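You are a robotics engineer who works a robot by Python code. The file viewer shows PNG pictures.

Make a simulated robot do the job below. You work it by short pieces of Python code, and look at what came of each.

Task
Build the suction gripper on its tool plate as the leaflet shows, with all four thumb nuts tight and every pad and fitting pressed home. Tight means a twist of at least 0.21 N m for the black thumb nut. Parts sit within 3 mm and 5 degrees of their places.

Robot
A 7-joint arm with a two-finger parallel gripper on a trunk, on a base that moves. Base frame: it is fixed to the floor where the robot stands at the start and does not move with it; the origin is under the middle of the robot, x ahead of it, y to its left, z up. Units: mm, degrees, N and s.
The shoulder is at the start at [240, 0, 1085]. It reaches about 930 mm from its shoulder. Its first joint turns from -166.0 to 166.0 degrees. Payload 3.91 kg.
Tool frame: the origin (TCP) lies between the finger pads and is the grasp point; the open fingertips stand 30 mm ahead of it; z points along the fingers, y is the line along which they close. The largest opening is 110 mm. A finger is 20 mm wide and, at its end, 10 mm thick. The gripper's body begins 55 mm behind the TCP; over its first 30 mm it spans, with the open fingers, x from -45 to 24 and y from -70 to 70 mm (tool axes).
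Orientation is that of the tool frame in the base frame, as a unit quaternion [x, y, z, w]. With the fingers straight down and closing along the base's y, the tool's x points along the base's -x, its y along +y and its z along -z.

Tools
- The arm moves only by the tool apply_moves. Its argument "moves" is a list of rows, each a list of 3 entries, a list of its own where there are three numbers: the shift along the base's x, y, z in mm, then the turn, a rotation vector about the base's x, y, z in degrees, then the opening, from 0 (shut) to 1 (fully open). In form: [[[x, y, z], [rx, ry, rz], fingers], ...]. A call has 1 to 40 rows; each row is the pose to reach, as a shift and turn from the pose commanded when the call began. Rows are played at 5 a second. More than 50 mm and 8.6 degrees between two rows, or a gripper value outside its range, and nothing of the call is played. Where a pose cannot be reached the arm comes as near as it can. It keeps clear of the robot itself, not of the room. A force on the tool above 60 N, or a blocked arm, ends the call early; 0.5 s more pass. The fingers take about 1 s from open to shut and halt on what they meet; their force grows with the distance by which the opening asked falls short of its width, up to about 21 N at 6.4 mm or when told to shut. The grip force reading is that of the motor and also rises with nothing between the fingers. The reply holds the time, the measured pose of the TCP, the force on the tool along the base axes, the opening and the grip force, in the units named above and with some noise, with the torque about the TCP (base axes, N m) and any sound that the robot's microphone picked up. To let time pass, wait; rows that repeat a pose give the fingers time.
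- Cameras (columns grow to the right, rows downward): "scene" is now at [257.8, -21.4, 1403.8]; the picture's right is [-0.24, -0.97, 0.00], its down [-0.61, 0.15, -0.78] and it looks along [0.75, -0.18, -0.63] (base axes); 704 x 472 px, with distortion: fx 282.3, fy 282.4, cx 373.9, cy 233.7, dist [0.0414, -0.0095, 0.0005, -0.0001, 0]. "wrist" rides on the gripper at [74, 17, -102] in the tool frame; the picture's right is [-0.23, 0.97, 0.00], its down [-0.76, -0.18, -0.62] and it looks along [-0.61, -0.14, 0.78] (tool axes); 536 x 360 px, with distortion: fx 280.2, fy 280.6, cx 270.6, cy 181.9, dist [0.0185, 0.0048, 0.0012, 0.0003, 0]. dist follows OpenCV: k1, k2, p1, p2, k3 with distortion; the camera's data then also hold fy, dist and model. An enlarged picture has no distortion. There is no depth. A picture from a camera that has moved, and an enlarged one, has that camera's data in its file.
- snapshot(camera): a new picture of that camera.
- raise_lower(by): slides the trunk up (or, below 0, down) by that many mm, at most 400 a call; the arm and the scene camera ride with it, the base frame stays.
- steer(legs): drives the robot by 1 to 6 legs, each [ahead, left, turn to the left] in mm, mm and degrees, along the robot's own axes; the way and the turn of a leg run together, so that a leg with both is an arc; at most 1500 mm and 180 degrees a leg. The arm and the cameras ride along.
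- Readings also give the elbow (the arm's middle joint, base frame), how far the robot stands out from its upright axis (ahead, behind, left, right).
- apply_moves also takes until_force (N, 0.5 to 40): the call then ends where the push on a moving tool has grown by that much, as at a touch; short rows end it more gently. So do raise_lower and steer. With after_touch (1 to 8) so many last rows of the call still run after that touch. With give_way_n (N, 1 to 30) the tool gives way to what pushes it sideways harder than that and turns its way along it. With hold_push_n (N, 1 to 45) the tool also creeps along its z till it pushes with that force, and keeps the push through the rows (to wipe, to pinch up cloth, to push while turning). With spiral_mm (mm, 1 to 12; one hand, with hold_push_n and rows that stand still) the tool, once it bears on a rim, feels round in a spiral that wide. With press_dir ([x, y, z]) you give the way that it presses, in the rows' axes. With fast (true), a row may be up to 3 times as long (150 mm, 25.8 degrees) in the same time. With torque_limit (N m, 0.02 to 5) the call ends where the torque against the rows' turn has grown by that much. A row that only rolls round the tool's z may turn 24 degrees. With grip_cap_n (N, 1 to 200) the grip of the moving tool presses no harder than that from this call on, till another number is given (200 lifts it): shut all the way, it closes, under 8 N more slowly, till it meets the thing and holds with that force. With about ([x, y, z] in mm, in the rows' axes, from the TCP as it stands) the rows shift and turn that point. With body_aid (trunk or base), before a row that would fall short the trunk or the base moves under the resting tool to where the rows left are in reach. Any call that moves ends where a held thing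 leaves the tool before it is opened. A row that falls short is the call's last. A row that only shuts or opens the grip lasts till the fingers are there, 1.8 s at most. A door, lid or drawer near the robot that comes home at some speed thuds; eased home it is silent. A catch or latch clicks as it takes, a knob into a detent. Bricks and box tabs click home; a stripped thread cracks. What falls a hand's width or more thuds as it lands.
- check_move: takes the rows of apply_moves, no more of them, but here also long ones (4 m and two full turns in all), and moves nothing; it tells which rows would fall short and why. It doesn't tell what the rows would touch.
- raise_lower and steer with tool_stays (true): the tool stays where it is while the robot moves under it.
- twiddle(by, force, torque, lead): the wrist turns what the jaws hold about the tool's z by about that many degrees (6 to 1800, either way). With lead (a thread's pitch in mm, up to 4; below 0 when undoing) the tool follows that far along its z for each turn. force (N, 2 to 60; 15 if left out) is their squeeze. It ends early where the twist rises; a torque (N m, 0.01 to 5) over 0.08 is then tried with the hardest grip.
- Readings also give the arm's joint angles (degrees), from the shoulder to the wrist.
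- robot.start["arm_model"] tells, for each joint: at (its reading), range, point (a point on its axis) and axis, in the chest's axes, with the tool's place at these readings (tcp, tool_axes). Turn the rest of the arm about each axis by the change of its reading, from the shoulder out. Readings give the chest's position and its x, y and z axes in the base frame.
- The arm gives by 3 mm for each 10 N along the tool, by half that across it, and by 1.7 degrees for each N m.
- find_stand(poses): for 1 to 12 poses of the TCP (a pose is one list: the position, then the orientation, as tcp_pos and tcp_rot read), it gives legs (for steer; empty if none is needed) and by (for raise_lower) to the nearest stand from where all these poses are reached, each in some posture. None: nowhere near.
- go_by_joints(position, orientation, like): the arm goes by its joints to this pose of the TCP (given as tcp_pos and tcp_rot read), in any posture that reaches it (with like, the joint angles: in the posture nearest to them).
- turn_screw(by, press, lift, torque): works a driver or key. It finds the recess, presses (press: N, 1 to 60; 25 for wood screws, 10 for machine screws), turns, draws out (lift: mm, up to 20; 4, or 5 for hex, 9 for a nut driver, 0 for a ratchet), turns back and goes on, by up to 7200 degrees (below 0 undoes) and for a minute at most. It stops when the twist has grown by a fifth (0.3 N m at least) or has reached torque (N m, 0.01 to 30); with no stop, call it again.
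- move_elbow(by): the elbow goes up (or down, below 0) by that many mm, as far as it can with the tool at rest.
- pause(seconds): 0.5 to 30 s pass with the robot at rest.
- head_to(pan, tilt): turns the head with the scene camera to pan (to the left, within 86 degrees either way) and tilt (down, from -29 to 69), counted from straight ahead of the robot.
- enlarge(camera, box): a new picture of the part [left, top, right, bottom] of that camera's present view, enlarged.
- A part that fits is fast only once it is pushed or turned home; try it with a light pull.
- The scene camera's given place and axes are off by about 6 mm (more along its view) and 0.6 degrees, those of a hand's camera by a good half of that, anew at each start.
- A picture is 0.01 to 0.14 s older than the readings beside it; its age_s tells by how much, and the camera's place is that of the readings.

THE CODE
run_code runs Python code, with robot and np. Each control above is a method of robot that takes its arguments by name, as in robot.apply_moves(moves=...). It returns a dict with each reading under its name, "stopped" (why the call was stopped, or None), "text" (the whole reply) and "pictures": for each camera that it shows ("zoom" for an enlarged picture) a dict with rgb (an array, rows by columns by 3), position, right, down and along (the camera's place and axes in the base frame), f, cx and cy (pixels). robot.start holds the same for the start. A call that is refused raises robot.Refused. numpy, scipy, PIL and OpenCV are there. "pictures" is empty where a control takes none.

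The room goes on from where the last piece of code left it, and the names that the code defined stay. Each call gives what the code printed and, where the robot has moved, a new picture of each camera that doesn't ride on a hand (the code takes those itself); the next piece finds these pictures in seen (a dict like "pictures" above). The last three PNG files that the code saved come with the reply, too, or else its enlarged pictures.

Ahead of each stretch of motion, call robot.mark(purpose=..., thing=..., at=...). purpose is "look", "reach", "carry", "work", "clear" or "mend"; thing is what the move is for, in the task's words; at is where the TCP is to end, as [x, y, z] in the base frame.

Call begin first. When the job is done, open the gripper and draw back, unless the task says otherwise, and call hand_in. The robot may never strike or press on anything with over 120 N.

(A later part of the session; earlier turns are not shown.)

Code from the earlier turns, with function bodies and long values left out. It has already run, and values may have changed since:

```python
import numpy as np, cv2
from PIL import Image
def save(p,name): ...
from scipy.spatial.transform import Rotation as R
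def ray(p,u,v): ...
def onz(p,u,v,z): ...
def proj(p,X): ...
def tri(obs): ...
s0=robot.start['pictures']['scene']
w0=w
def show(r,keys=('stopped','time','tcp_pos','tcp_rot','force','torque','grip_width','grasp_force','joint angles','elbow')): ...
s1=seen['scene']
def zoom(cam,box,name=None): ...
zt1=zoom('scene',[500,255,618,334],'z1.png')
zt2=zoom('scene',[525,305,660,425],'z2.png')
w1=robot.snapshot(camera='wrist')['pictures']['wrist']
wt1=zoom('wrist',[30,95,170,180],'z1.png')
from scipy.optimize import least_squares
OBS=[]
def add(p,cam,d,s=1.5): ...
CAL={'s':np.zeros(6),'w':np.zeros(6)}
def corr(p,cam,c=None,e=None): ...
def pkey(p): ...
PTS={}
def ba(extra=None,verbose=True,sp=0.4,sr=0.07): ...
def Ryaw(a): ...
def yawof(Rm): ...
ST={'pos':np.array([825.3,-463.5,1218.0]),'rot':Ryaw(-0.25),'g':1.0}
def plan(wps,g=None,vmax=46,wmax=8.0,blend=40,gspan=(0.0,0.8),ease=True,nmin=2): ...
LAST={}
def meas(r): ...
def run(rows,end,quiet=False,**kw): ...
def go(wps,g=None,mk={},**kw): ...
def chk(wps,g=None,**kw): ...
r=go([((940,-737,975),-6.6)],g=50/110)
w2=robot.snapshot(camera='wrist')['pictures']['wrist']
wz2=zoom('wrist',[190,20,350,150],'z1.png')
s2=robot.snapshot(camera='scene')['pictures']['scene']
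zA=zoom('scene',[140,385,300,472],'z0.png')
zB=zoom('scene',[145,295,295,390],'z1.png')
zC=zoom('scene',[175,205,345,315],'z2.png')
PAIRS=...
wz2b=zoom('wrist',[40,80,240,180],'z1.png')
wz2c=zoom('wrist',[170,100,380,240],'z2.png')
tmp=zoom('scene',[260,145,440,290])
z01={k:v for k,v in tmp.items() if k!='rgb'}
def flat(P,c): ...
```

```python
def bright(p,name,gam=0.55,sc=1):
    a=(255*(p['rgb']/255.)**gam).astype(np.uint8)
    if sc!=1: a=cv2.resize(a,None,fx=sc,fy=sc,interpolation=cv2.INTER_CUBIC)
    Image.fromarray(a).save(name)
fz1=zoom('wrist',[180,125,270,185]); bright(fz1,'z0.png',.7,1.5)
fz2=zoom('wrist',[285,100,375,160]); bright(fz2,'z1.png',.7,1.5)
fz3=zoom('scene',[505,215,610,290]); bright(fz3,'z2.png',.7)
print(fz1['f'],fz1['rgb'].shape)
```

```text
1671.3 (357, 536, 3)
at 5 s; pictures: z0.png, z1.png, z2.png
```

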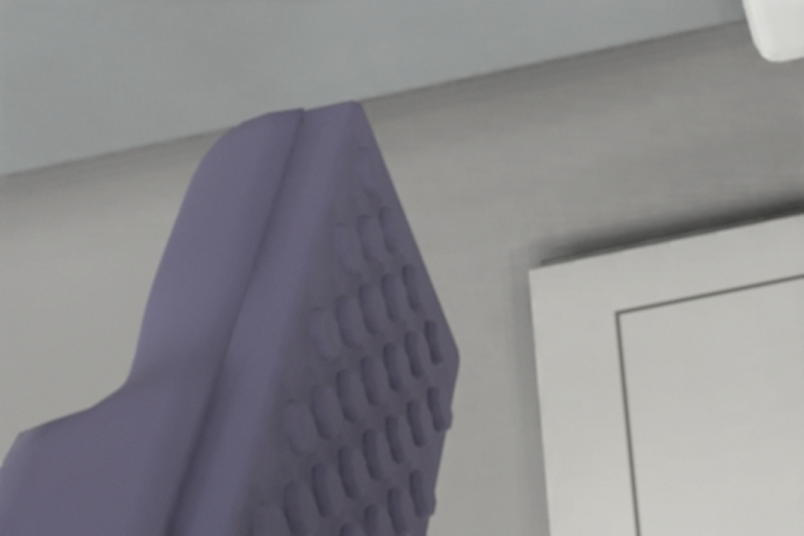

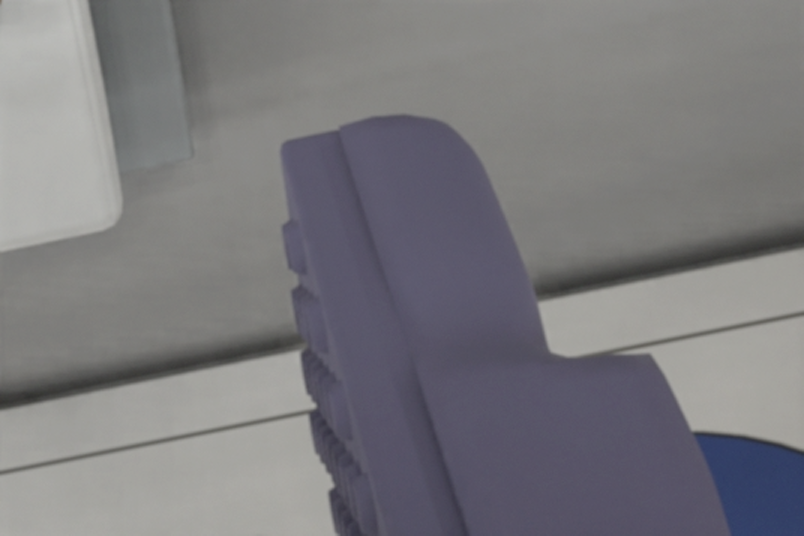

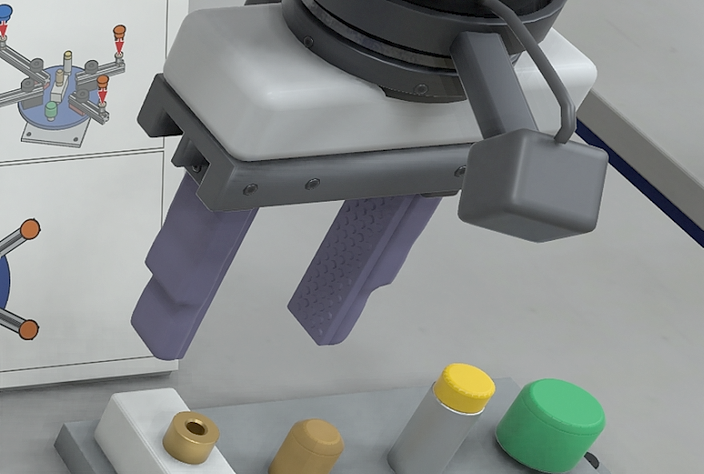

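```python
def mount():
    ts=[];Ms=[]
    for p,t,q in PAIRS:
        Q=R.from_quat(q); ts.append(Q.inv().apply(p['position']-np.array(t)))
        M=Q.inv().apply([p['right'],p['down'],p['along']]).T; Ms.append(R.from_matrix(M))
    return np.mean(ts,0),R.concatenate(Ms).mean()
MT,MR=mount(); print(MT,MR.as_matrix().T.round(4).tolist())
def hand(p):
    M=R.from_matrix(np.array([p['right'],p['down'],p['along']]).T); Q=M*MR.inv()
    return np.array(p['position'])-Q.apply(MT),Q
def intool(p):
    q=dict(p); M=MR.as_matrix(); q['position']=MT; q['right'],q['down'],q['along']=M[:,0],M[:,1],M[:,2]
    return corr(q,'w')
for p,uv in [(fz1,(359/1.5,101/1.5)),(fz1,(460/1.5,355/1.5)),(fz2,(281/1.5,145/1.5)),(wt1,(527,217)),(w1,(378,103)),(w1,(182,176)),(w1,(167,149))]:
    print(onz(intool(p),*uv,30))
hp,hq=hand(w2); print(hp,yawof(hq))
c=corr(fz3,'s')
for uv in [(323,345),(287,307)]:
    o,d=ray(c,*uv); o=hq.inv().apply(o-hp); d=hq.inv().apply(d); print('scene',o+d*(30-o[2])/d[2])
cw=corr(wz2,'w')
for uv in [(193,82),(303,52),(348,289),(256,308)]: print(onz(cw,*uv,892))
cs=corr(zt1,'s')
for uv in [(118,135),(177,130),(257,246),(192,252)]: print(onz(cs,*uv,892))
print(tri([(cs,192,252),(cw,193,82)]),tri([(cs,257,246),(cw,193,82)]),tri([(cs,236,284),(cw,200,55)]))
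```

```text
[  73.43   17.37 -101.57] [[-0.2264, 0.974, 0.0006], [-0.7618, -0.1767, -0.6233], [-0.607, -0.1416, 0.782]]
[  6.07 -27.04  30.  ]
[-12.91 -26.98  30.  ]
[ 6.13 24.06 30.  ]
[  5.93 -57.34  30.  ]
[ 6.33 53.99 30.  ]
[-14.17 -58.14  30.  ]
[  5.07 -58.25  30.  ]
[ 940.51 -740.17  974.06] -6.637755165303182
scene [  6.47 -28.3   30.  ]
scene [-12.57 -26.64  30.  ]
[ 906.89 -747.22  892.  ]
[ 909.34 -722.59  892.  ]
[ 966.82 -729.2   892.  ]
[ 963.99 -753.72  892.  ]
[ 965.56 -726.56  892.  ]
[ 962.28 -751.46  892.  ]
[ 904.13 -743.14  892.  ]
[ 907.49 -717.39  892.  ]
(array([ 920.46, -749.27,  858.67]), [7.8, 7.8]) (array([ 907.86, -748.37,  886.12]), [0.25, 0.25]) (array([ 907.25, -748.21,  863.56]), [0.24, 0.24])
at 5 s; pictures: none, as the robot has not moved
```

```python
FOBS=[(fz1,(359/1.5,101/1.5),(9.5,-25.55,30),1.5),(fz1,(460/1.5,355/1.5),(-9.5,-25.55,30),1.5),(fz2,(281/1.5,145/1.5),(9.5,25.55,30),1.5),(wt1,(527,217),(9.5,-55.55,30),1.5),(w1,(378,103),(9.5,55.55,30),1)]
def fing(c):
    out=[]
    M=MR.as_matrix()
    for p,uv,X,s in FOBS:
        q=dict(p); q['position']=MT; q['right'],q['down'],q['along']=M[:,0],M[:,1],M[:,2]
        out+=list((proj(corr(q,'w',c['w']),X)[0]-np.array(uv))/s)
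    return out
def ext(P,c): return list(flat(P,c))+fing(c)
_=ba(ext); print(np.round(fing(CAL),1))
cw=corr(wz2,'w'); cs=corr(zt1,'s')
print(tri([(cs,257,246),(cw,193,82)]),tri([(cs,236,284),(cw,200,55)]),tri([(cs,177,130),(cw,256,308)]),tri([(cs,118,135),(cw,348,289)]),tri([(cs,192,252),(cw,303,52)]))
```

```text
cost 17.171314569150375 n 265
s [ -1.13   2.35 -10.    -0.32   0.02  -0.12] [1.6  1.78 1.75 0.15 0.13 0.15]
w [ 0.41 -2.96 -0.97 -0.51 -0.35 -0.14] [0.35 0.44 0.37 0.17 0.12 0.11]
B1 [ 820.99 -714.78  884.16] [1.18 2.25 3.21]
B2 [ 814.41 -772.75  884.16] [1.15 2.63 3.21]
Btop [ 928.56 -790.31  890.1 ] [1.16 1.49 2.67]
Gtop [ 914.76 -884.91  894.32] [1.53 3.81 3.95]
L1t [1014.34   53.29  904.61] [2.81 1.89 2.98]
L2t [1249.52   34.27  904.62] [4.15 2.06 2.98]
O1 [ 799.09 -838.67  884.39] [1.12 3.15 3.32]
O2 [ 791.31 -900.93  884.39] [1.69 4.03 3.32]
Sc1 [ 848.07 -452.97  940.5 ] [1.01 0.78 1.92]
Sc2 [ 883.8  -457.19  940.5 ] [1.12 0.8  1.92]
Sf [ 935.38 -463.2   940.59] [1.31 0.83 1.87]
Sn [ 796.64 -446.99  940.59] [0.87 0.76 1.86]
Wport [ 934.11 -736.49  901.72] [0.88 0.68 1.78]
Ytop [ 921.95 -838.12  913.31] [1.68 3.31 4.03]
aFt [1315.24 -275.12  904.62] [4.57 1.75 2.98]
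aNb [779.76 -56.79 866.69] [2.04 1.52 2.86]
aNs [768.82 -77.05 866.69] [1.99 1.47 2.86]
aNt [809.51   1.15 904.61] [2.08 1.64 2.97]
k1b [ 895.8 -130.8  875.5] [2.4  1.44 3.27]
k1s [ 914.09 -144.57  875.51] [2.48 1.41 3.27]
nutA [856.32 -59.5  866.87] [2.1  1.5  2.53]
nutB [ 797.23 -150.55  866.87] [1.87 1.29 2.53]
nutC [1193.61 -298.69  866.87] [3.3  1.49 2.54]
nutD [1127.04 -119.21  866.86] [3.18 1.61 2.54]
pFL [ 896.59 -413.16  960.92] [1.16 0.76 1.88]
pFR [ 886.52 -502.63  975.05] [1.09 0.82 1.84]
pNL [ 844.97 -407.03  975.06] [0.97 0.72 1.84]
pNR [ 834.76 -496.46  960.93] [0.92 0.81 1.88]
r1b [1200.3  -174.39  858.26] [3.88 1.6  3.25]
r1s [1220.69 -185.78  858.26] [4.03 1.62 3.26]
r2b [959.61  60.68 858.27] [2.71 1.99 3.25]
r2s [960.06  37.62 858.28] [2.68 1.9  3.25]
stFL [ 910.14 -394.64  972.68] [1.27 0.79 1.96]
stFR [ 895.7  -523.18  986.07] [1.14 0.89 1.83]
stNL [ 836.38 -386.18  986.07] [0.94 0.73 1.82]
stNR [ 821.06 -514.4   972.69] [0.89 0.86 1.95]
[('Gtop', 'w', [-1.5, 2.0]), ('r1b', 's', [0.6, -4.2])]
[-0.2  0.1 -0.5  0.2  0.2 -0.1  0.7 -0.6  0.2  0.3]
(array([ 904.73, -746.41,  886.11]), [0.26, 0.26]) (array([ 904.14, -746.23,  863.56]), [0.26, 0.26]) (array([ 961.98, -752.56,  888.77]), [0.49, 0.49]) (array([ 965.14, -727.6 ,  888.69]), [0.29, 0.29]) (array([ 907.8 , -720.79,  885.86]), [0.26, 0.26])
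at 5 s; pictures: none, as the robot has not moved
```

```python
print(w2['position'],fz1['position'],wz2c['position'],np.round(fz1['along'],4).tolist())
def wsnap(name=None):
    p=robot.snapshot(camera='wrist')['pictures']['wrist']
    if name: save(p,name)
    return p
def sync(p=None,rot=False):
    p=p or wsnap(); hp,hq=hand(p); d=hp-ST['pos']; dr=(hq*ST['rot'].inv()).as_rotvec(degrees=True)
    ST['pos']=hp
    if rot: ST['rot']=hq
    print('hand',hp,'yaw %.2f'%yawof(hq),'d',d,dr); return p
sync(w2)
r=go([((934.1,-736.5,935),-6.5),((934.1,-736.5,899.5),-6.5)],g=44/110,blend=15,vmax=35)
w3=wsnap('z0.png'); PAIRS.append((w3,r['tcp_pos'],r['tcp_rot'])); print(hand(w3)[0],yawof(hand(w3)[1]))
wz3=zoom('wrist',[180,60,360,220],'z1.png')
```

```text
[ 869.3 -714.7 1075.5] [ 869.3 -714.7 1075.5] [ 869.3 -714.7 1075.5] [0.5887, -0.2087, -0.7809]
hand [ 940.51 -740.17  974.06] yaw -6.64 d [ 0.51 -3.17 -0.94] [ 0.15 -0.16 -0.04]
stopped: None | time: 6.4 | tcp_pos: [933.6, -734.7, 900.1] | tcp_rot: [0.057, 0.998, 0.001, 0.001] | force: [-0.6, 1.0, 0.4] | torque: [-0.05, 0.05, 0.0] | grip_width: 45.0 | grasp_force: 0.1 | joint angles: [13.0, 93.6, 91.2, 81.6, 86.3, 89.5, 91.9] | elbow: [928.9, -372.7, 1105.0]
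   >> ["joints allow a turn about the tool's z of: [80.0, -260.0]"]
   cmd [ 934.1 -736.5  899.5] yaw -6.50 err [-0.5  1.8  0.6] [ 0.11 -0.12 -0.04]
[ 933.36 -734.71  899.54] -6.712074371442738
at 6 s; pictures: scene, z0.png, z1.png
```

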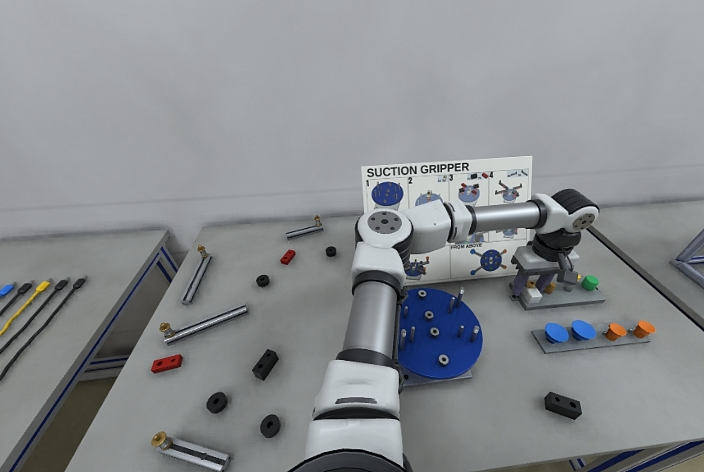

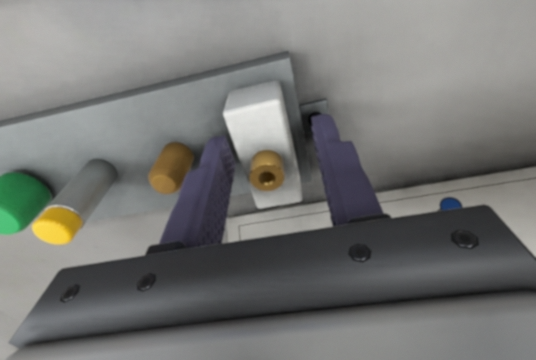

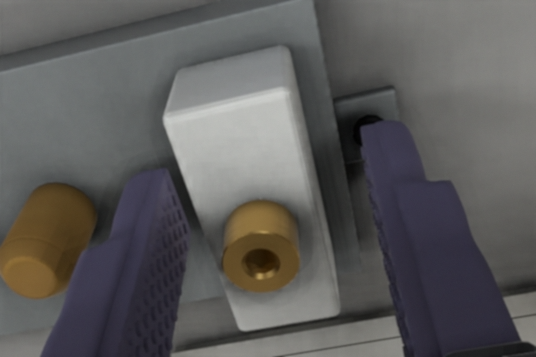

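```python
zl6=zoom('scene',[405,170,455,210],'z0.png')
zl7=zoom('scene',[445,168,495,208],'z1.png')
zl8=zoom('scene',[485,165,535,205],'z2.png')
add(wz3,'w',dict(Wport=(261,262),Btop=(29,276)),1.5)
_=ba(ext,verbose=False); print(PTS['Wport'],PTS['Btop'],CAL)
def tool(p,X):
    hp,hq=hand(p); return hq.inv().apply(np.array(X)-hp)
print(tool(w3,PTS['Wport']), hand(wsnap())[0])
```

```text
[ 933.68 -736.61  900.27] [ 927.99 -791.29  888.56] {'s': array([ -1.62,   2.74, -10.23,  -0.39,   0.05,  -0.14]), 'w': array([ 0.48, -2.46, -0.91, -0.31, -0.36, -0.18])}
[-0.54 -1.85 -0.74] [ 933.36 -734.71  899.54]
at 6 s; pictures: z0.png, z1.png, z2.png
```

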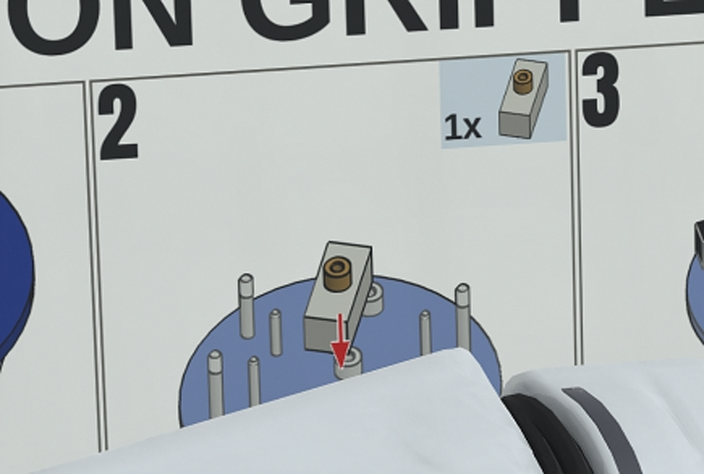

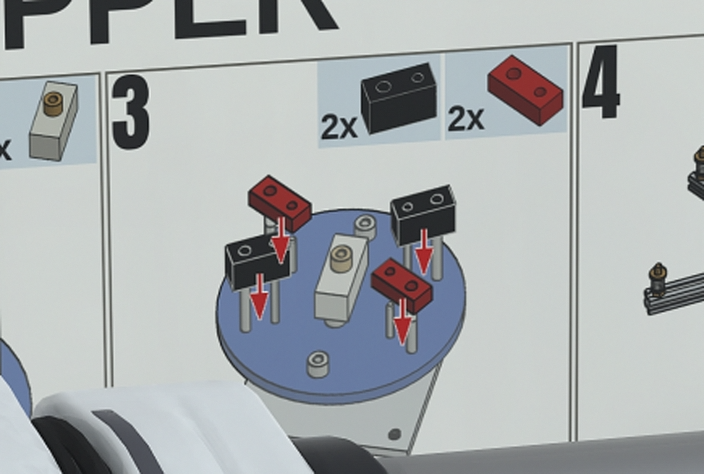

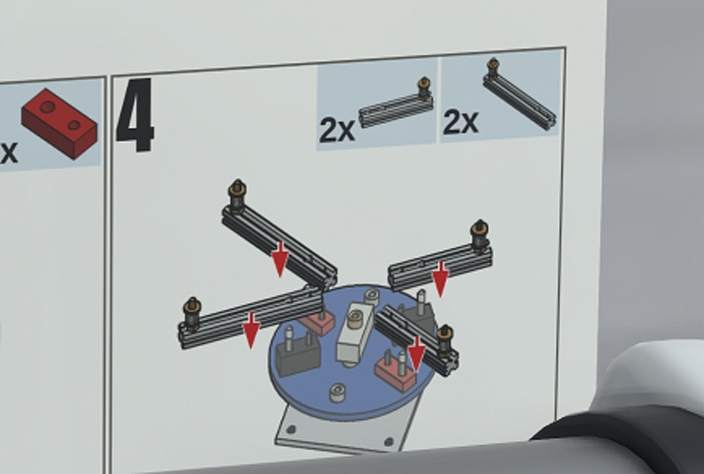

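```python
sync(w3)
def grip(g,dp=(0,0,0),n=1,**kw):
    rows=[[list(map(float,dp)),[0,0,0],float(g)]]*n
    return run(rows,(ST['pos']+np.array(dp),ST['rot'],g),**kw)
rows=[[[0.3,-1.6,0],[0,0,0],0.34],[[0.3,-1.6,0],[0,0,0],0.0]]
r=run(rows,(ST['pos']+np.array([0.3,-1.6,0]),ST['rot'],0.0))
w4=wsnap(); PAIRS.append((w4,r['tcp_pos'],r['tcp_rot'])); print(hand(w4)[0],yawof(hand(w4)[1]))
wz4=zoom('wrist',[180,60,360,220],'z1.png')
```

```text
hand [ 933.36 -734.71  899.54] yaw -6.71 d [-0.74  1.79  0.04] [ 0.18 -0.15 -0.21]
stopped: None | time: 7.5 | tcp_pos: [934.8, -735.9, 900.9] | tcp_rot: [0.057, 0.998, 0.001, 0.001] | force: [0.1, 0.6, 0.6] | torque: [-0.04, -0.03, -0.02] | grip_width: 25.2 | grasp_force: 21.7 | joint angles: [13.2, 93.6, 91.2, 81.1, 86.4, 89.5, 92.1] | elbow: [927.7, -374.1, 1106.3]
   >> ["joints allow a turn about the tool's z of: [80.0, -260.0]"]
   cmd [ 933.66 -736.31  899.54] yaw -6.50 err [1.14 0.41 1.36] [ 0.11 -0.12 -0.04]
[ 933.68 -736.17  899.27] -6.629315970245692
at 8 s; pictures: scene, z1.png
```

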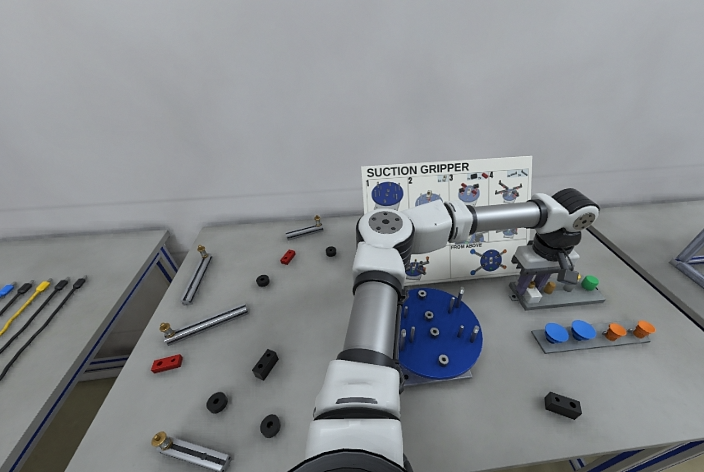

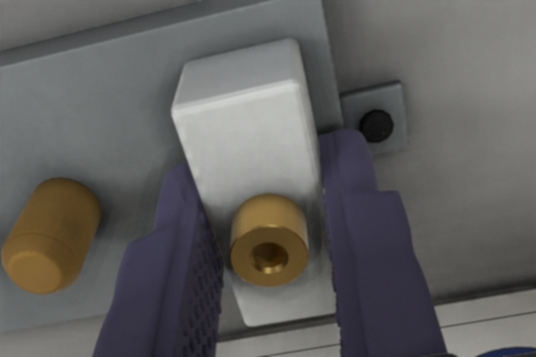

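```python
sync(w4)
C=(PTS['Sc1']+PTS['Sc2'])/2; print(C)
robot.mark(purpose='carry',thing='white vacuum generator block',at=[C[0],C[1],976])
p0=ST['pos']
r=go([(p0+[0,0,70],-6.5),((895,-590,1062),-6.6),((C[0],C[1],1062),-6.7),((C[0],C[1],1012),-6.7)],blend=[35,60,30])
w5=wsnap('z0.png'); PAIRS.append((w5,r['tcp_pos'],r['tcp_rot'])); print(hand(w5)[0],yawof(hand(w5)[1]))
wz5=zoom('wrist',[130,0,400,190],'z1.png')
sz5=zoom('scene',[374,250,492,370],'z2.png')
```

```text
hand [ 933.68 -736.17  899.27] yaw -6.63 d [ 0.02  0.13 -0.27] [ 0.09 -0.14 -0.13]
[ 865.29 -454.97  939.5 ]
stopped: None | time: 10.1 | tcp_pos: [866.4, -454.0, 1012.8] | tcp_rot: [0.057, 0.998, 0.0, -0.001] | force: [-0.1, -0.5, -0.4] | torque: [-0.02, -0.04, 0.0] | grip_width: 25.2 | grasp_force: 21.0 | joint angles: [-32.4, 101.1, 71.7, 129.9, 69.6, 96.5, 85.9] | elbow: [901.0, -98.5, 1166.2]
   >> ["joints allow a turn about the tool's z of: [90.0, -260.0]"]
   cmd [ 865.29 -454.97 1012.  ] yaw -6.70 err [1.11 0.97 0.8 ] [0.01 0.11 0.16]
[ 868.39 -455.47 1013.41] -6.662816466180689
at 10 s; pictures: scene, z0.png, z1.png, z2.png
```

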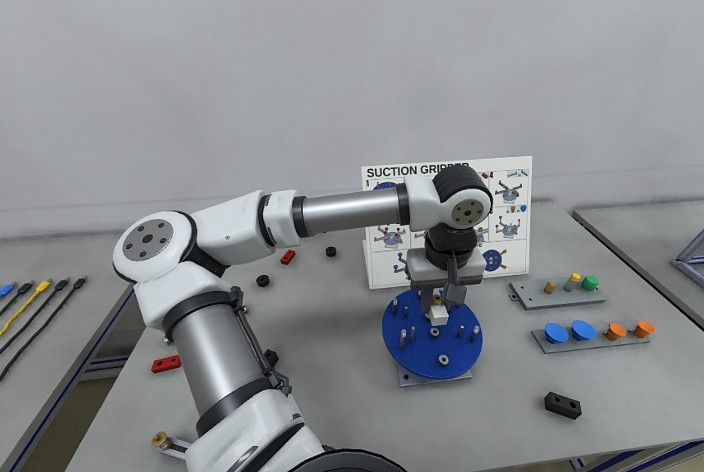

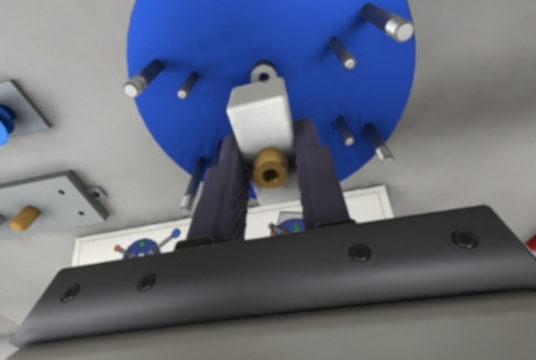

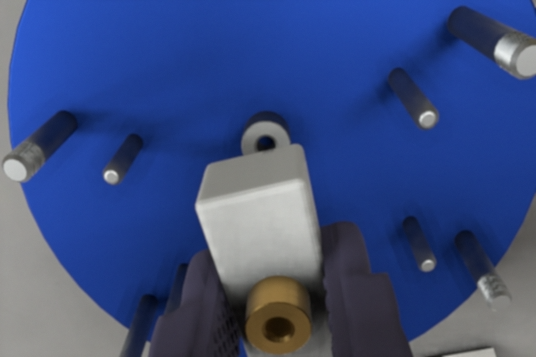

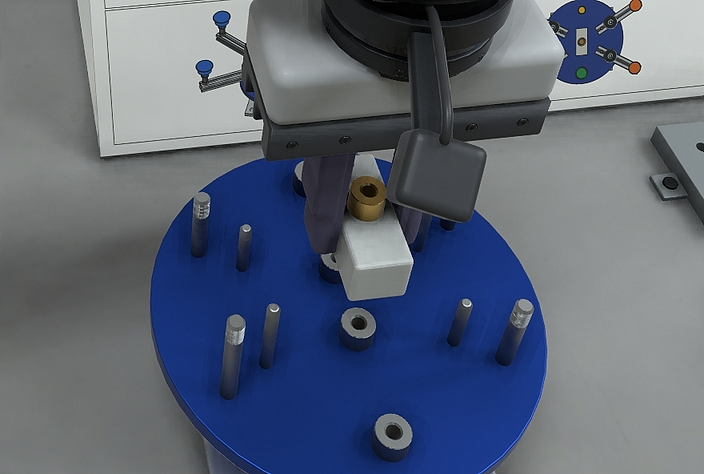

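```python
d5=dict(Sc1=(265,143),stNR=(15,170),pNR=(111,177),pNL=(428,119),stNL=(528,61),pFL=(428,266),stFL=(501,302))
c=corr(wz5,'w')
for k,uv in d5.items(): print(k,onz(c,*uv,PTS[k][2])-PTS[k])
c=corr(sz5,'s')
for k,uv in dict(Sc1=(359,323),Sn=(394,432),stNL=(236,320),pNL=(274,307),pNR=(467,302),stNR=(525,305),pFL=(246,227),stFL=(203,197)).items(): print(k,onz(c,*uv,PTS[k][2])-PTS[k])
print('port',tri([(corr(sz5,'s'),369,190),(corr(wz5,'w'),278,329)]))
print('port in tool',onz(intool(wz5),278,329,-1.0),onz(intool(wz4),269,257,-1.0))
print(wz5['position'],w5['position'],sz5['position'],s1['position'],s2['position'],sz5['along'].tolist(),s1['along'].tolist())
print(r['text'])
```

```text
Sc1 [ 0.38 -0.54  0.  ]
stNR [ 1.33 -1.56  0.  ]
pNR [ 1.34 -0.97  0.  ]
pNL [ 1.29 -0.68  0.  ]
stNL [ 1.1  -0.61  0.  ]
pFL [ 1.85 -0.6   0.  ]
stFL [ 1.76 -0.4   0.  ]
Sc1 [-0.24 -0.23  0.  ]
Sn [-0.45 -0.04  0.  ]
stNL [ 0.31 -0.35  0.  ]
pNL [ 0.09 -0.37  0.  ]
pNR [ 0.21 -0.25  0.  ]
stNR [ 0.22 -0.38  0.  ]
pFL [ 0.3  -0.28  0.  ]
stFL [-0.1  -0.87  0.  ]
port (array([ 867.33, -455.45, 1012.61]), [0.74, 0.74])
port in tool [ 1.48  0.12 -1.  ] [ 1.43  0.17 -1.  ]
[ 797.5 -429.7 1115. ] [ 797.5 -429.7 1115. ] [ 603.5 -278.7 1404.1] [ 602.4 -278.  1404. ] [ 603.4 -278.6 1403.8] [0.7537, -0.1864, -0.6302] [0.7541, -0.1866, -0.6296]
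time: 10.1
tcp_pos: [866.4, -454.0, 1012.8]
tcp_rot: [0.057, 0.998, 0.0, -0.001]
force: [-0.1, -0.5, -0.4]
torque: [-0.02, -0.04, 0.0]
grip_width: 25.2
grasp_force: 21.0
joint angles: [-32.4, 101.1, 71.7, 129.9, 69.6, 96.5, 85.9]
elbow: [901.0, -98.5, 1166.2]
joints allow a turn about the tool's z of: [90.0, -260.0]
trunk travel left (down, up): [-600.0, 82.0]
robot x, y, heading: [345.7, -255.7, -0.2]
stands out: [623.0, 340.0, 340.0, 340.0]
chest position: [485.8, -256.0, 1086.1]
chest axes: [[1.0, -0.0036, 0.0], [0.0036, 1.0, 0.0], [0.0, 0.0, 1.0]]
head pan, tilt: [-13.7, 39.1]
at 10 s; pictures: none, as the robot has not moved
```

```python
add(wz5,'w',d5,1.5)
add(sz5,'s',dict(Sc1=(359,323),Sn=(394,432),stNL=(236,320),pNL=(274,307),pNR=(467,302),stNR=(525,305),pFL=(246,227),stFL=(203,197)))
_=ba(ext,verbose=False,sp=0.7,sr=0.08); print(CAL)
def pnp(p,d,P=None,s=1.2,verbose=True):
    P=P or PTS
    names=list(d); X=np.array([P[n] for n in names]); uv=np.array([d[n] for n in names],float)
    def res(e): return np.concatenate([((proj(corr(p,'w',None,e),X)-uv)/s).ravel(),e/np.array([.8,.8,.8,.08,.08,.08])])
    so=least_squares(res,np.zeros(6),loss='soft_l1',f_scale=2); e=so.x
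    q=corr(p,'w',None,e); t=intool(p)
    Q=R.from_matrix(np.array([q['right'],q['down'],q['along']]).T)*R.from_matrix(np.array([t['right'],t['down'],t['along']]).T).inv()
    hp=q['position']-Q.apply(t['position'])
    if verbose: print('pnp e',e,'hand',hp,'yaw %.2f'%yawof(Q),'res',(res(e)[:-6]*s).round(1))
    return hp,Q,q
hp,hq,_=pnp(wz5,d5)
C=(PTS['Sc1']+PTS['Sc2'])/2; v=PTS['Sf']-PTS['Sn']; print(C,np.degrees(np.arctan2(v[1],v[0])))
port=hp+hq.apply([1.0,0.14,-0.4]); d=C-port; print(port,d)
ST['pos']=hp
robot.mark(purpose='carry',thing='white vacuum generator block',at=[C[0],C[1],976])
tgt=np.array([hp[0]+d[0],hp[1]+d[1],0])
r=go([(tgt+[0,0,994],-6.7),(tgt+[0,0,974],-6.7)],blend=3,vmax=6,ease=False,mk=dict(until_force=6))
w6=wsnap(); PAIRS.append((w6,r['tcp_pos'],r['tcp_rot'])); print(hand(w6)[0],yawof(hand(w6)[1]))
wz6=zoom('wrist',[130,0,400,190],'z1.png')
sz6=zoom('scene',[400,285,470,350],'z2.png')
```

```text
{'s': array([-1.02,  2.22, -9.94, -0.36,  0.03, -0.1 ]), 'w': array([ 0.46, -2.69, -0.94, -0.41, -0.37, -0.12])}
pnp e [-0.49  0.27 -0.27  0.01  0.01 -0.02] hand [ 867.87 -455.21 1013.12] yaw -6.68 res [ 0.1  1.3  0.1 -0.6 -0.4 -0.2  0.1 -0.2  0.4  0.3 -0.1 -0.5 -0.3 -0.3]
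[ 865.32 -455.22  940.56] -6.704282068967158
[ 866.89 -454.96 1013.52] [ -1.57  -0.26 -72.96]
stopped: stopped in row 7: the force on the tool changed by as much as was asked; the commanded pose now lies on the row's line, as far along as the tool got | time: 12.4 | tcp_pos: [866.9, -454.4, 978.2] | tcp_rot: [0.057, 0.998, 0.002, 0.001] | force: [0.6, 4.2, 0.7] | torque: [-0.06, 0.01, 0.0] | grip_width: 25.2 | grasp_force: 20.8 | joint angles: [-32.4, 98.9, 76.5, 132.1, 74.4, 94.0, 85.1] | elbow: [904.2, -96.1, 1149.0]
   >> ["joints allow a turn about the tool's z of: [90.0, -260.0]", 'heard: snap', "stopped in row 7: the force on the tool changed by as much as was asked; the commanded pose now lies on the row's line, as far along as the tool got"]
   cmd [ 866.3  -455.48  974.  ] yaw -6.70 err [0.6  1.08 4.2 ] [ 0.22 -0.13  0.16]
[ 865.91 -455.09  978.44] -6.5422276004140665
at 12 s; pictures: scene, z1.png, z2.png
```

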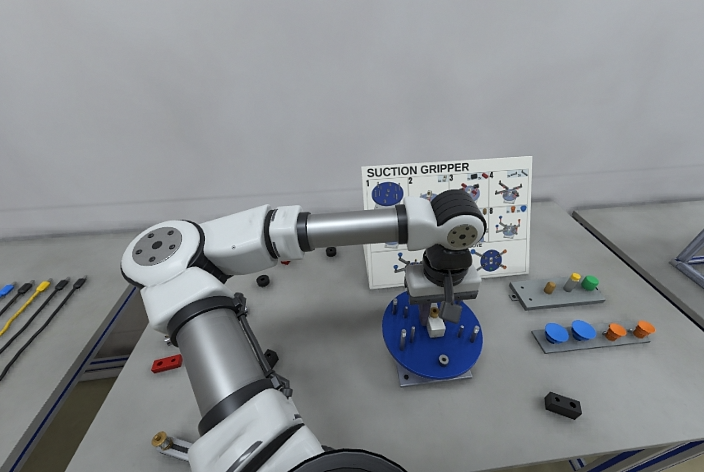

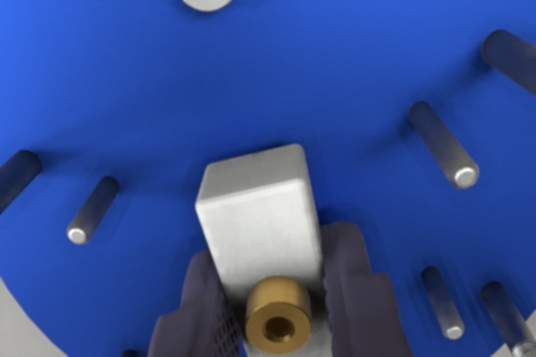

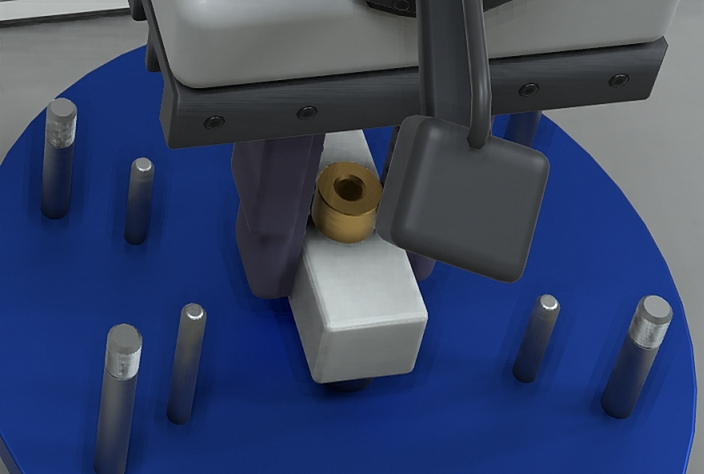

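```python
ST['pos']=(hand(w6)[0]+np.array(r['tcp_pos']))/2
robot.mark(purpose='work',thing='white vacuum generator block',at=[866,-455,976])
def rel(d,n=1,rot=(0,0,0),g=None,**kw):
    g=ST['g'] if g is None else g
    rows=[[(np.array(d,float)*(i+1)/n).tolist(),(np.array(rot,float)*(i+1)/n).tolist(),g] for i in range(n)]
    return run(rows,(ST['pos']+np.array(d,float),R.from_rotvec(rot,degrees=True)*ST['rot'],g),**kw)
r=rel([0,0.6,-7],n=4,until_force=14)
w7=wsnap(); print(hand(w7)[0],yawof(hand(w7)[1]))
wz7=zoom('wrist',[130,0,400,190],'z1.png')
sz7=zoom('scene',[400,285,470,350],'z2.png')
```

```text
stopped: stopped in row 4: the force on the tool changed by as much as was asked; the commanded pose now lies on the row's line, as far along as the tool got | time: 13.8 | tcp_pos: [866.9, -454.4, 978.2] | tcp_rot: [0.057, 0.998, 0.001, 0.001] | force: [1.6, 2.1, 2.1] | torque: [-0.1, 0.01, -0.01] | grip_width: 25.2 | grasp_force: 21.3 | joint angles: [-32.4, 98.9, 76.5, 132.1, 74.4, 94.0, 85.1] | elbow: [904.2, -96.1, 1149.0]
   >> ["joints allow a turn about the tool's z of: [90.0, -260.0]", "stopped in row 4: the force on the tool changed by as much as was asked; the commanded pose now lies on the row's line, as far along as the tool got"]
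   cmd [ 866.4  -454.14  971.32] yaw -6.70 err [ 0.5  -0.26  6.88] [ 0.11 -0.12  0.16]
[ 865.82 -455.08  978.45] -6.5374123465319185
at 14 s; pictures: scene, z1.png, z2.png
```

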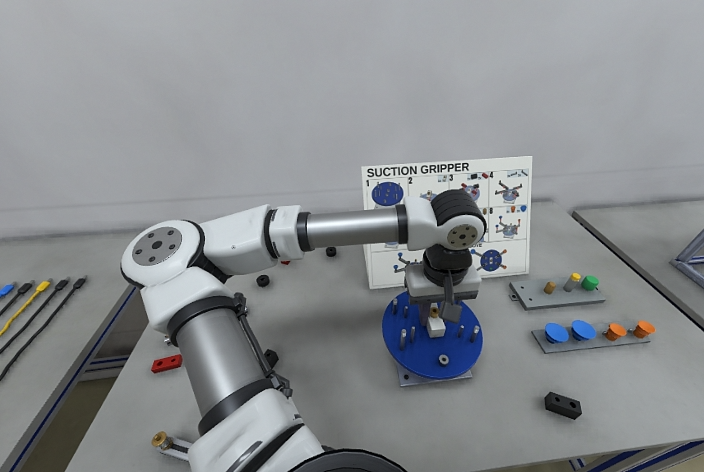

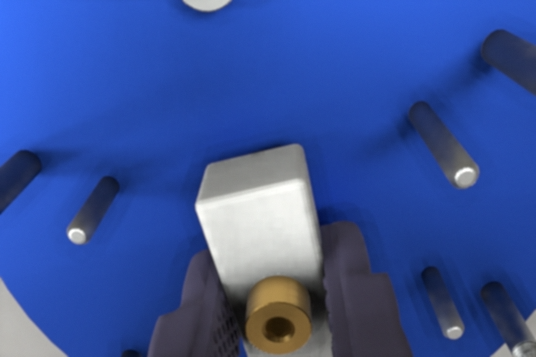

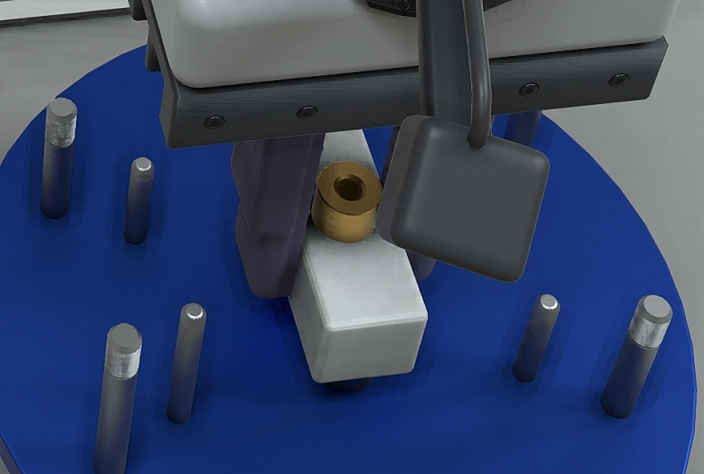

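```python
add(wz6,'w',dict(pNR=(77,236),pNL=(465,177),pFL=(455,333),Wp=(278,329)),1.5)
add(sz6,'s',dict(stFL=(61,108),pFL=(141,164),stNL=(125,335),pNL=(195,311),pNR=(547,302),stNR=(656,307),Wp=(349,186)),2.5)
_=ba(ext,verbose=False,sp=0.7,sr=0.08); print(CAL,PTS['Wp'])
def az(v): return np.degrees(np.arctan2(v[1],v[0]))
c=corr(zt2,'s'); kb=onz(c,276,392,PTS['k1b'][2]); ks=onz(c,217,372,PTS['k1b'][2]); print(kb,ks,az(kb-ks),np.linalg.norm(kb-ks))
print([onz(c,*uv,PTS['k1b'][2]).round(1).tolist() for uv in [(191,343),(303,379),(310,426),(194,388)]])
ST['pos']=(hand(w7)[0]+np.array(r['tcp_pos']))/2
k2=(kb+ks)/2; psi=az(kb-ks)+180
p0=ST['pos']
_=chk([(p0+[0,0,75],-6.7),((k2[0]+30,k2[1]+50,1030),psi-10),((k2[0],k2[1],945),psi)],blend=[30,50])
```

```text
{'s': array([ -0.9 ,   2.29, -10.21,  -0.37,   0.03,  -0.11]), 'w': array([ 0.48, -2.61, -0.92, -0.37, -0.37, -0.14])} [ 865.88 -455.25  978.13]
[ 702.86 -648.57  875.62] [ 715.76 -629.59  875.62] -124.20573407181783 22.94692084291747
[[728.7, -626.9, 875.6], [704.4, -663.9, 875.6], [688.3, -652.6, 875.6], [712.6, -615.4, 875.6]]
12 rows: every row is in reach
at 14 s; pictures: scene
```

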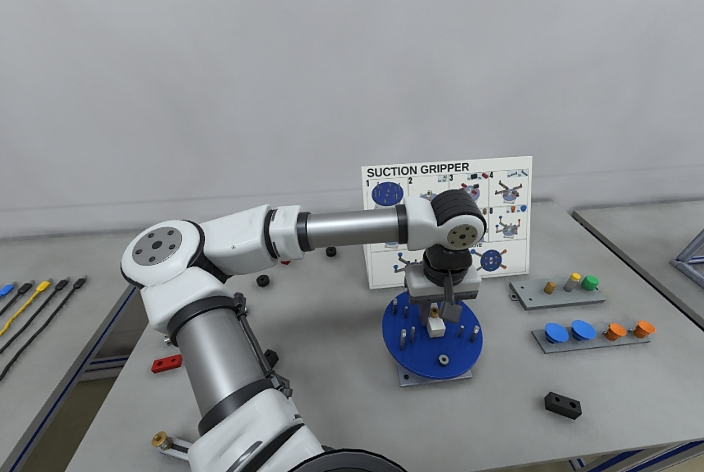

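```python
def release_and_go(wps,g_rel,g=None,mk={},**kw):
    ST['g']=g_rel
    rows,end=plan(wps,g,**kw)
    return run([[[0,0,0],[0,0,0],g_rel]]+rows,end,**mk)
robot.mark(purpose='clear',thing='white vacuum generator block',at=(p0+[0,0,60]).tolist())
r=grip(40/110)
robot.mark(purpose='reach',thing='black spacer',at=[k2[0],k2[1],882])
r=go([(p0+[0,0,80],-6.7),((k2[0]+30,k2[1]+50,1030),psi-10),((k2[0],k2[1],935),psi)],blend=[30,50])
def look(box=(150,0,390,200),name='z0.png',gam=0.7,sc=1.5):
    p=zoom('wrist',box); bright(p,name,gam,sc); r=LAST['r']
    if not any(pkey(q[0])==pkey(p) for q in PAIRS): PAIRS.append((p,r['tcp_pos'],r['tcp_rot']))
    hp,hq=hand(p); print('cam-hand',hp,'yaw %.2f'%yawof(hq)); return p
wk=look((190,30,350,170))
sk=zoom('scene',[525,370,605,430]); bright(sk,'z1.png',.7)
```

```text
stopped: None | time: 14.3 | tcp_pos: [864.8, -456.6, 978.2] | tcp_rot: [0.058, 0.998, 0.001, 0.001] | force: [0.7, 0.2, -0.3] | torque: [-0.01, 0.01, -0.02] | grip_width: 40.3 | grasp_force: 0.0 | joint angles: [-32.3, 99.0, 76.5, 132.2, 74.3, 93.9, 84.9] | elbow: [904.8, -96.8, 1150.4]
   >> ['mean force: [0.31, 1.8, 0.22]', "joints allow a turn about the tool's z of: [90.0, -260.0]"]
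   cmd [ 866.36 -454.74  978.32] yaw -6.70 err [-1.56 -1.86 -0.12] [ 0.11 -0.12  0.05]
stopped: None | time: 17.2 | tcp_pos: [709.4, -640.6, 933.5] | tcp_rot: [-0.47, 0.883, 0.001, 0.0] | force: [-0.6, 0.4, -1.2] | torque: [0.02, 0.0, 0.02] | grip_width: 40.3 | grasp_force: 0.0 | joint angles: [9.5, 107.0, 91.0, 123.0, 76.0, 79.9, -7.3] | elbow: [916.7, -348.4, 1194.4]
   >> ["joints allow a turn about the tool's z of: [180.0, -170.0]"]
   cmd [ 709.31 -639.08  935.  ] yaw 55.79 err [ 0.09 -1.52 -1.5 ] [0.1  0.05 0.26]
cam-hand [ 709.39 -639.8   933.31] yaw 55.90
at 17 s; pictures: scene, z0.png, z1.png
```

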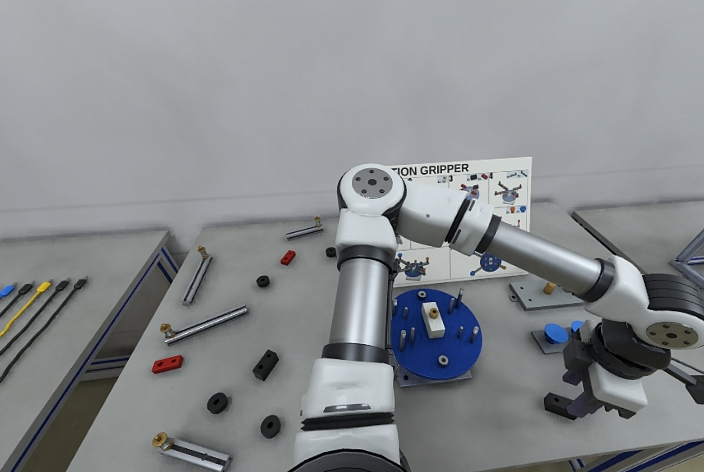

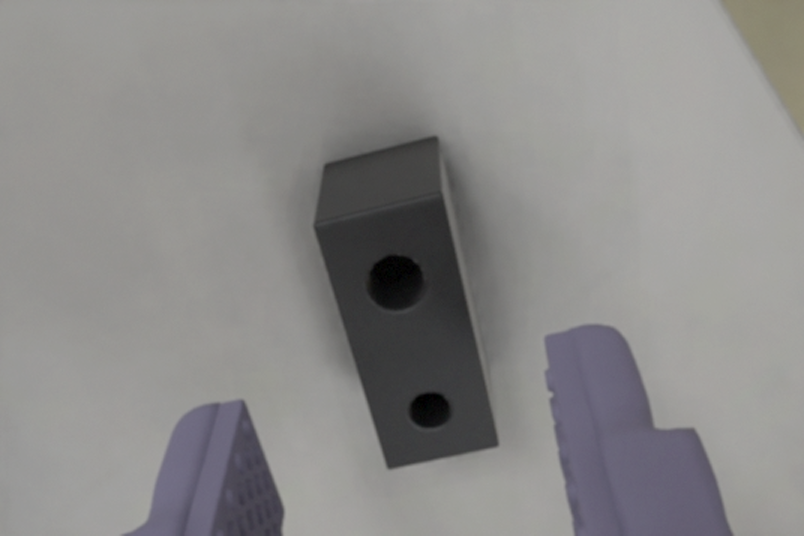

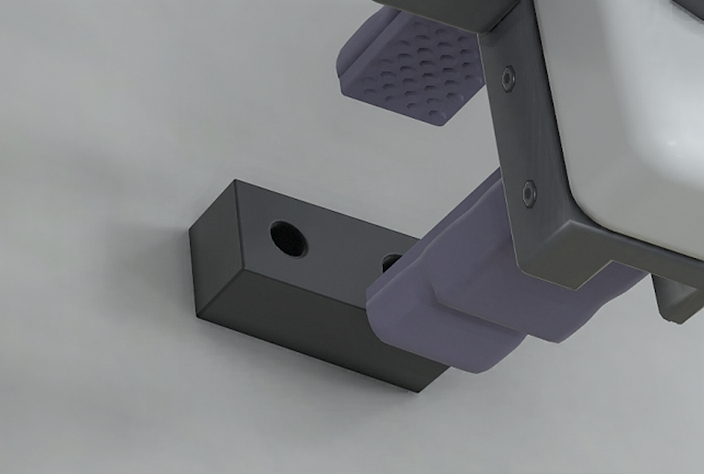

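```python
def S(d,sc=1.5): return {k:((u+.5)/sc-.5,(v+.5)/sc-.5) for k,(u,v) in d.items()}
add(wk,'w',S(dict(k2b=(396,282),k2s=(430,409),k2c1=(498,445),k2c2=(388,468),k2c3=(438,136),k2c4=(442,194),k2c5=(314,224))),1.2)
add(sk,'s',dict(k2s=(289,239),k2c1=(245,269),k2c2=(235,180),k2c3=(418,392)),1.5)
add(zt2,'s',dict(k2b=(276,392),k2s=(217,372),k2c2=(191,343),k2c1=(194,388),k2c4=(310,426),k2c5=(303,379),k2c3=(283,449)),1.5)
EQ=[('k2b','k2s'),('k2b','k1b'),('k2b','k2c1'),('k2b','k2c2'),('k2b','k2c4'),('k2b','k2c5')]
def ext(P,c): return list(flat(P,c))+fing(c)+[(P[a][2]-P[b][2])/.2 for a,b in EQ]
MT,MR=mount(); print(MT)
_=ba(ext,verbose=False,sp=0.7,sr=0.08); print(CAL)
for k in ['k2b','k2s','k2c1','k2c2','k2c3','k2c4','k2c5','r2b','aNb','nutA','Sc1','Wp']: print(k,PTS[k])
hp,hq,q=pnp(wk,S(dict(k2b=(396,282),k2s=(430,409),k2c1=(498,445),k2c2=(388,468),k2c3=(438,136),k2c4=(442,194),k2c5=(314,224))))
print(az(PTS['k2b']-PTS['k2s']),az(PTS['k2c4']-PTS['k2c1']),az(PTS['k2c5']-PTS['k2c2']))
zt=PTS['k2b'][2]
print('big dia',np.linalg.norm(onz(q,367/1.5,288/1.5,zt)-onz(q,425/1.5,276/1.5,zt)),'small',np.linalg.norm(onz(q,408/1.5,413/1.5,zt)-onz(q,452/1.5,405/1.5,zt)))
c=corr(sz6,'s'); print('stud dia',np.linalg.norm(onz(c,639,322,968)-onz(c,672,324,968)),'pin',np.linalg.norm(onz(c,181,325,970)-onz(c,205,327,970)))
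c=corr(sk,'s')
for uv in [(342,95),(441,126)]:
    o,d=ray(c,*uv); o=hq.inv().apply(o-hp); d=hq.inv().apply(d); print('finger by scene',o+d*(30-o[2])/d[2])
```

```text
[  73.33   17.19 -101.38]
{'s': array([ -0.87,   2.42, -10.5 ,  -0.35,   0.01,  -0.1 ]), 'w': array([ 0.65, -2.61, -1.16, -0.39, -0.35, -0.15])}
k2b [ 702.87 -647.91  876.72]
k2s [ 715.45 -628.9   876.74]
k2c1 [ 712.61 -615.44  876.68]
k2c2 [ 728.74 -626.12  876.71]
k2c3 [ 688.33 -652.24  849.75]
k2c4 [ 688.41 -652.05  876.71]
k2c5 [ 704.45 -662.93  876.74]
r2b [958.43  60.61 858.97]
aNb [778.75 -56.75 867.38]
nutA [855.29 -59.42 867.43]
Sc1 [ 846.98 -452.73  940.93]
Wp [ 865.79 -454.95  978.42]
pnp e [-0.09 -0.12  0.07 -0.    0.   -0.  ] hand [ 709.05 -639.85  933.56] yaw 55.97 res [ 0.  -0.1 -0.4  0.   0.1  0.3  0.1  0.  -0.   0.   0.1 -0.  -0.  -0.2]
-123.48563101667003 -123.47567383484504 -123.41754286588979
big dia 9.115714480654457 small 7.449295580620751
stud dia 7.723443078711351 pin 5.641873596923351
finger by scene [-10.25 -20.65  30.  ]
finger by scene [  8.9  -20.79  30.  ]
at 17 s; pictures: none, as the robot has not moved
```

```python
def down_grip(xy,z,psi,g_open=None,cap=None,vmax=30):
    g_open=ST['g'] if g_open is None else g_open
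    zz=ST['pos'][2]
    rows,end=plan([((xy[0],xy[1],z+0.55*(zz-z)),psi),((xy[0],xy[1],z),psi)],g_open,blend=10,vmax=vmax)
    rows.append([rows[-1][0],rows[-1][1],0.0])
    kw={} if cap is None else dict(grip_cap_n=cap)
    return run(rows,(end[0],end[1],0.0),**kw)
ST['pos']=hp; ST['rot']=Ryaw(yawof(hq))
k2=(PTS['k2b']+PTS['k2s'])/2
r=down_grip(k2,886,56.55)
wk2=look((190,70,350,220))
sk2=zoom('scene',[525,370,605,430]); bright(sk2,'z1.png',.7)
```

```text
stopped: None | time: 19.2 | tcp_pos: [706.8, -637.8, 885.7] | tcp_rot: [-0.473, 0.881, 0.0, -0.001] | force: [-0.7, 0.4, 0.2] | torque: [-0.01, 0.01, -0.01] | grip_width: 19.6 | grasp_force: 20.4 | joint angles: [10.8, 104.0, 97.2, 124.1, 82.1, 76.2, -9.7] | elbow: [922.6, -357.7, 1169.7]
   >> ["joints allow a turn about the tool's z of: [180.0, -160.0]"]
   cmd [ 709.16 -638.4   886.  ] yaw 56.55 err [-2.36  0.6  -0.3 ] [-0.05  0.1  -0.09]
cam-hand [ 706.94 -639.16  885.21] yaw 56.42
at 19 s; pictures: scene, z0.png, z1.png
```

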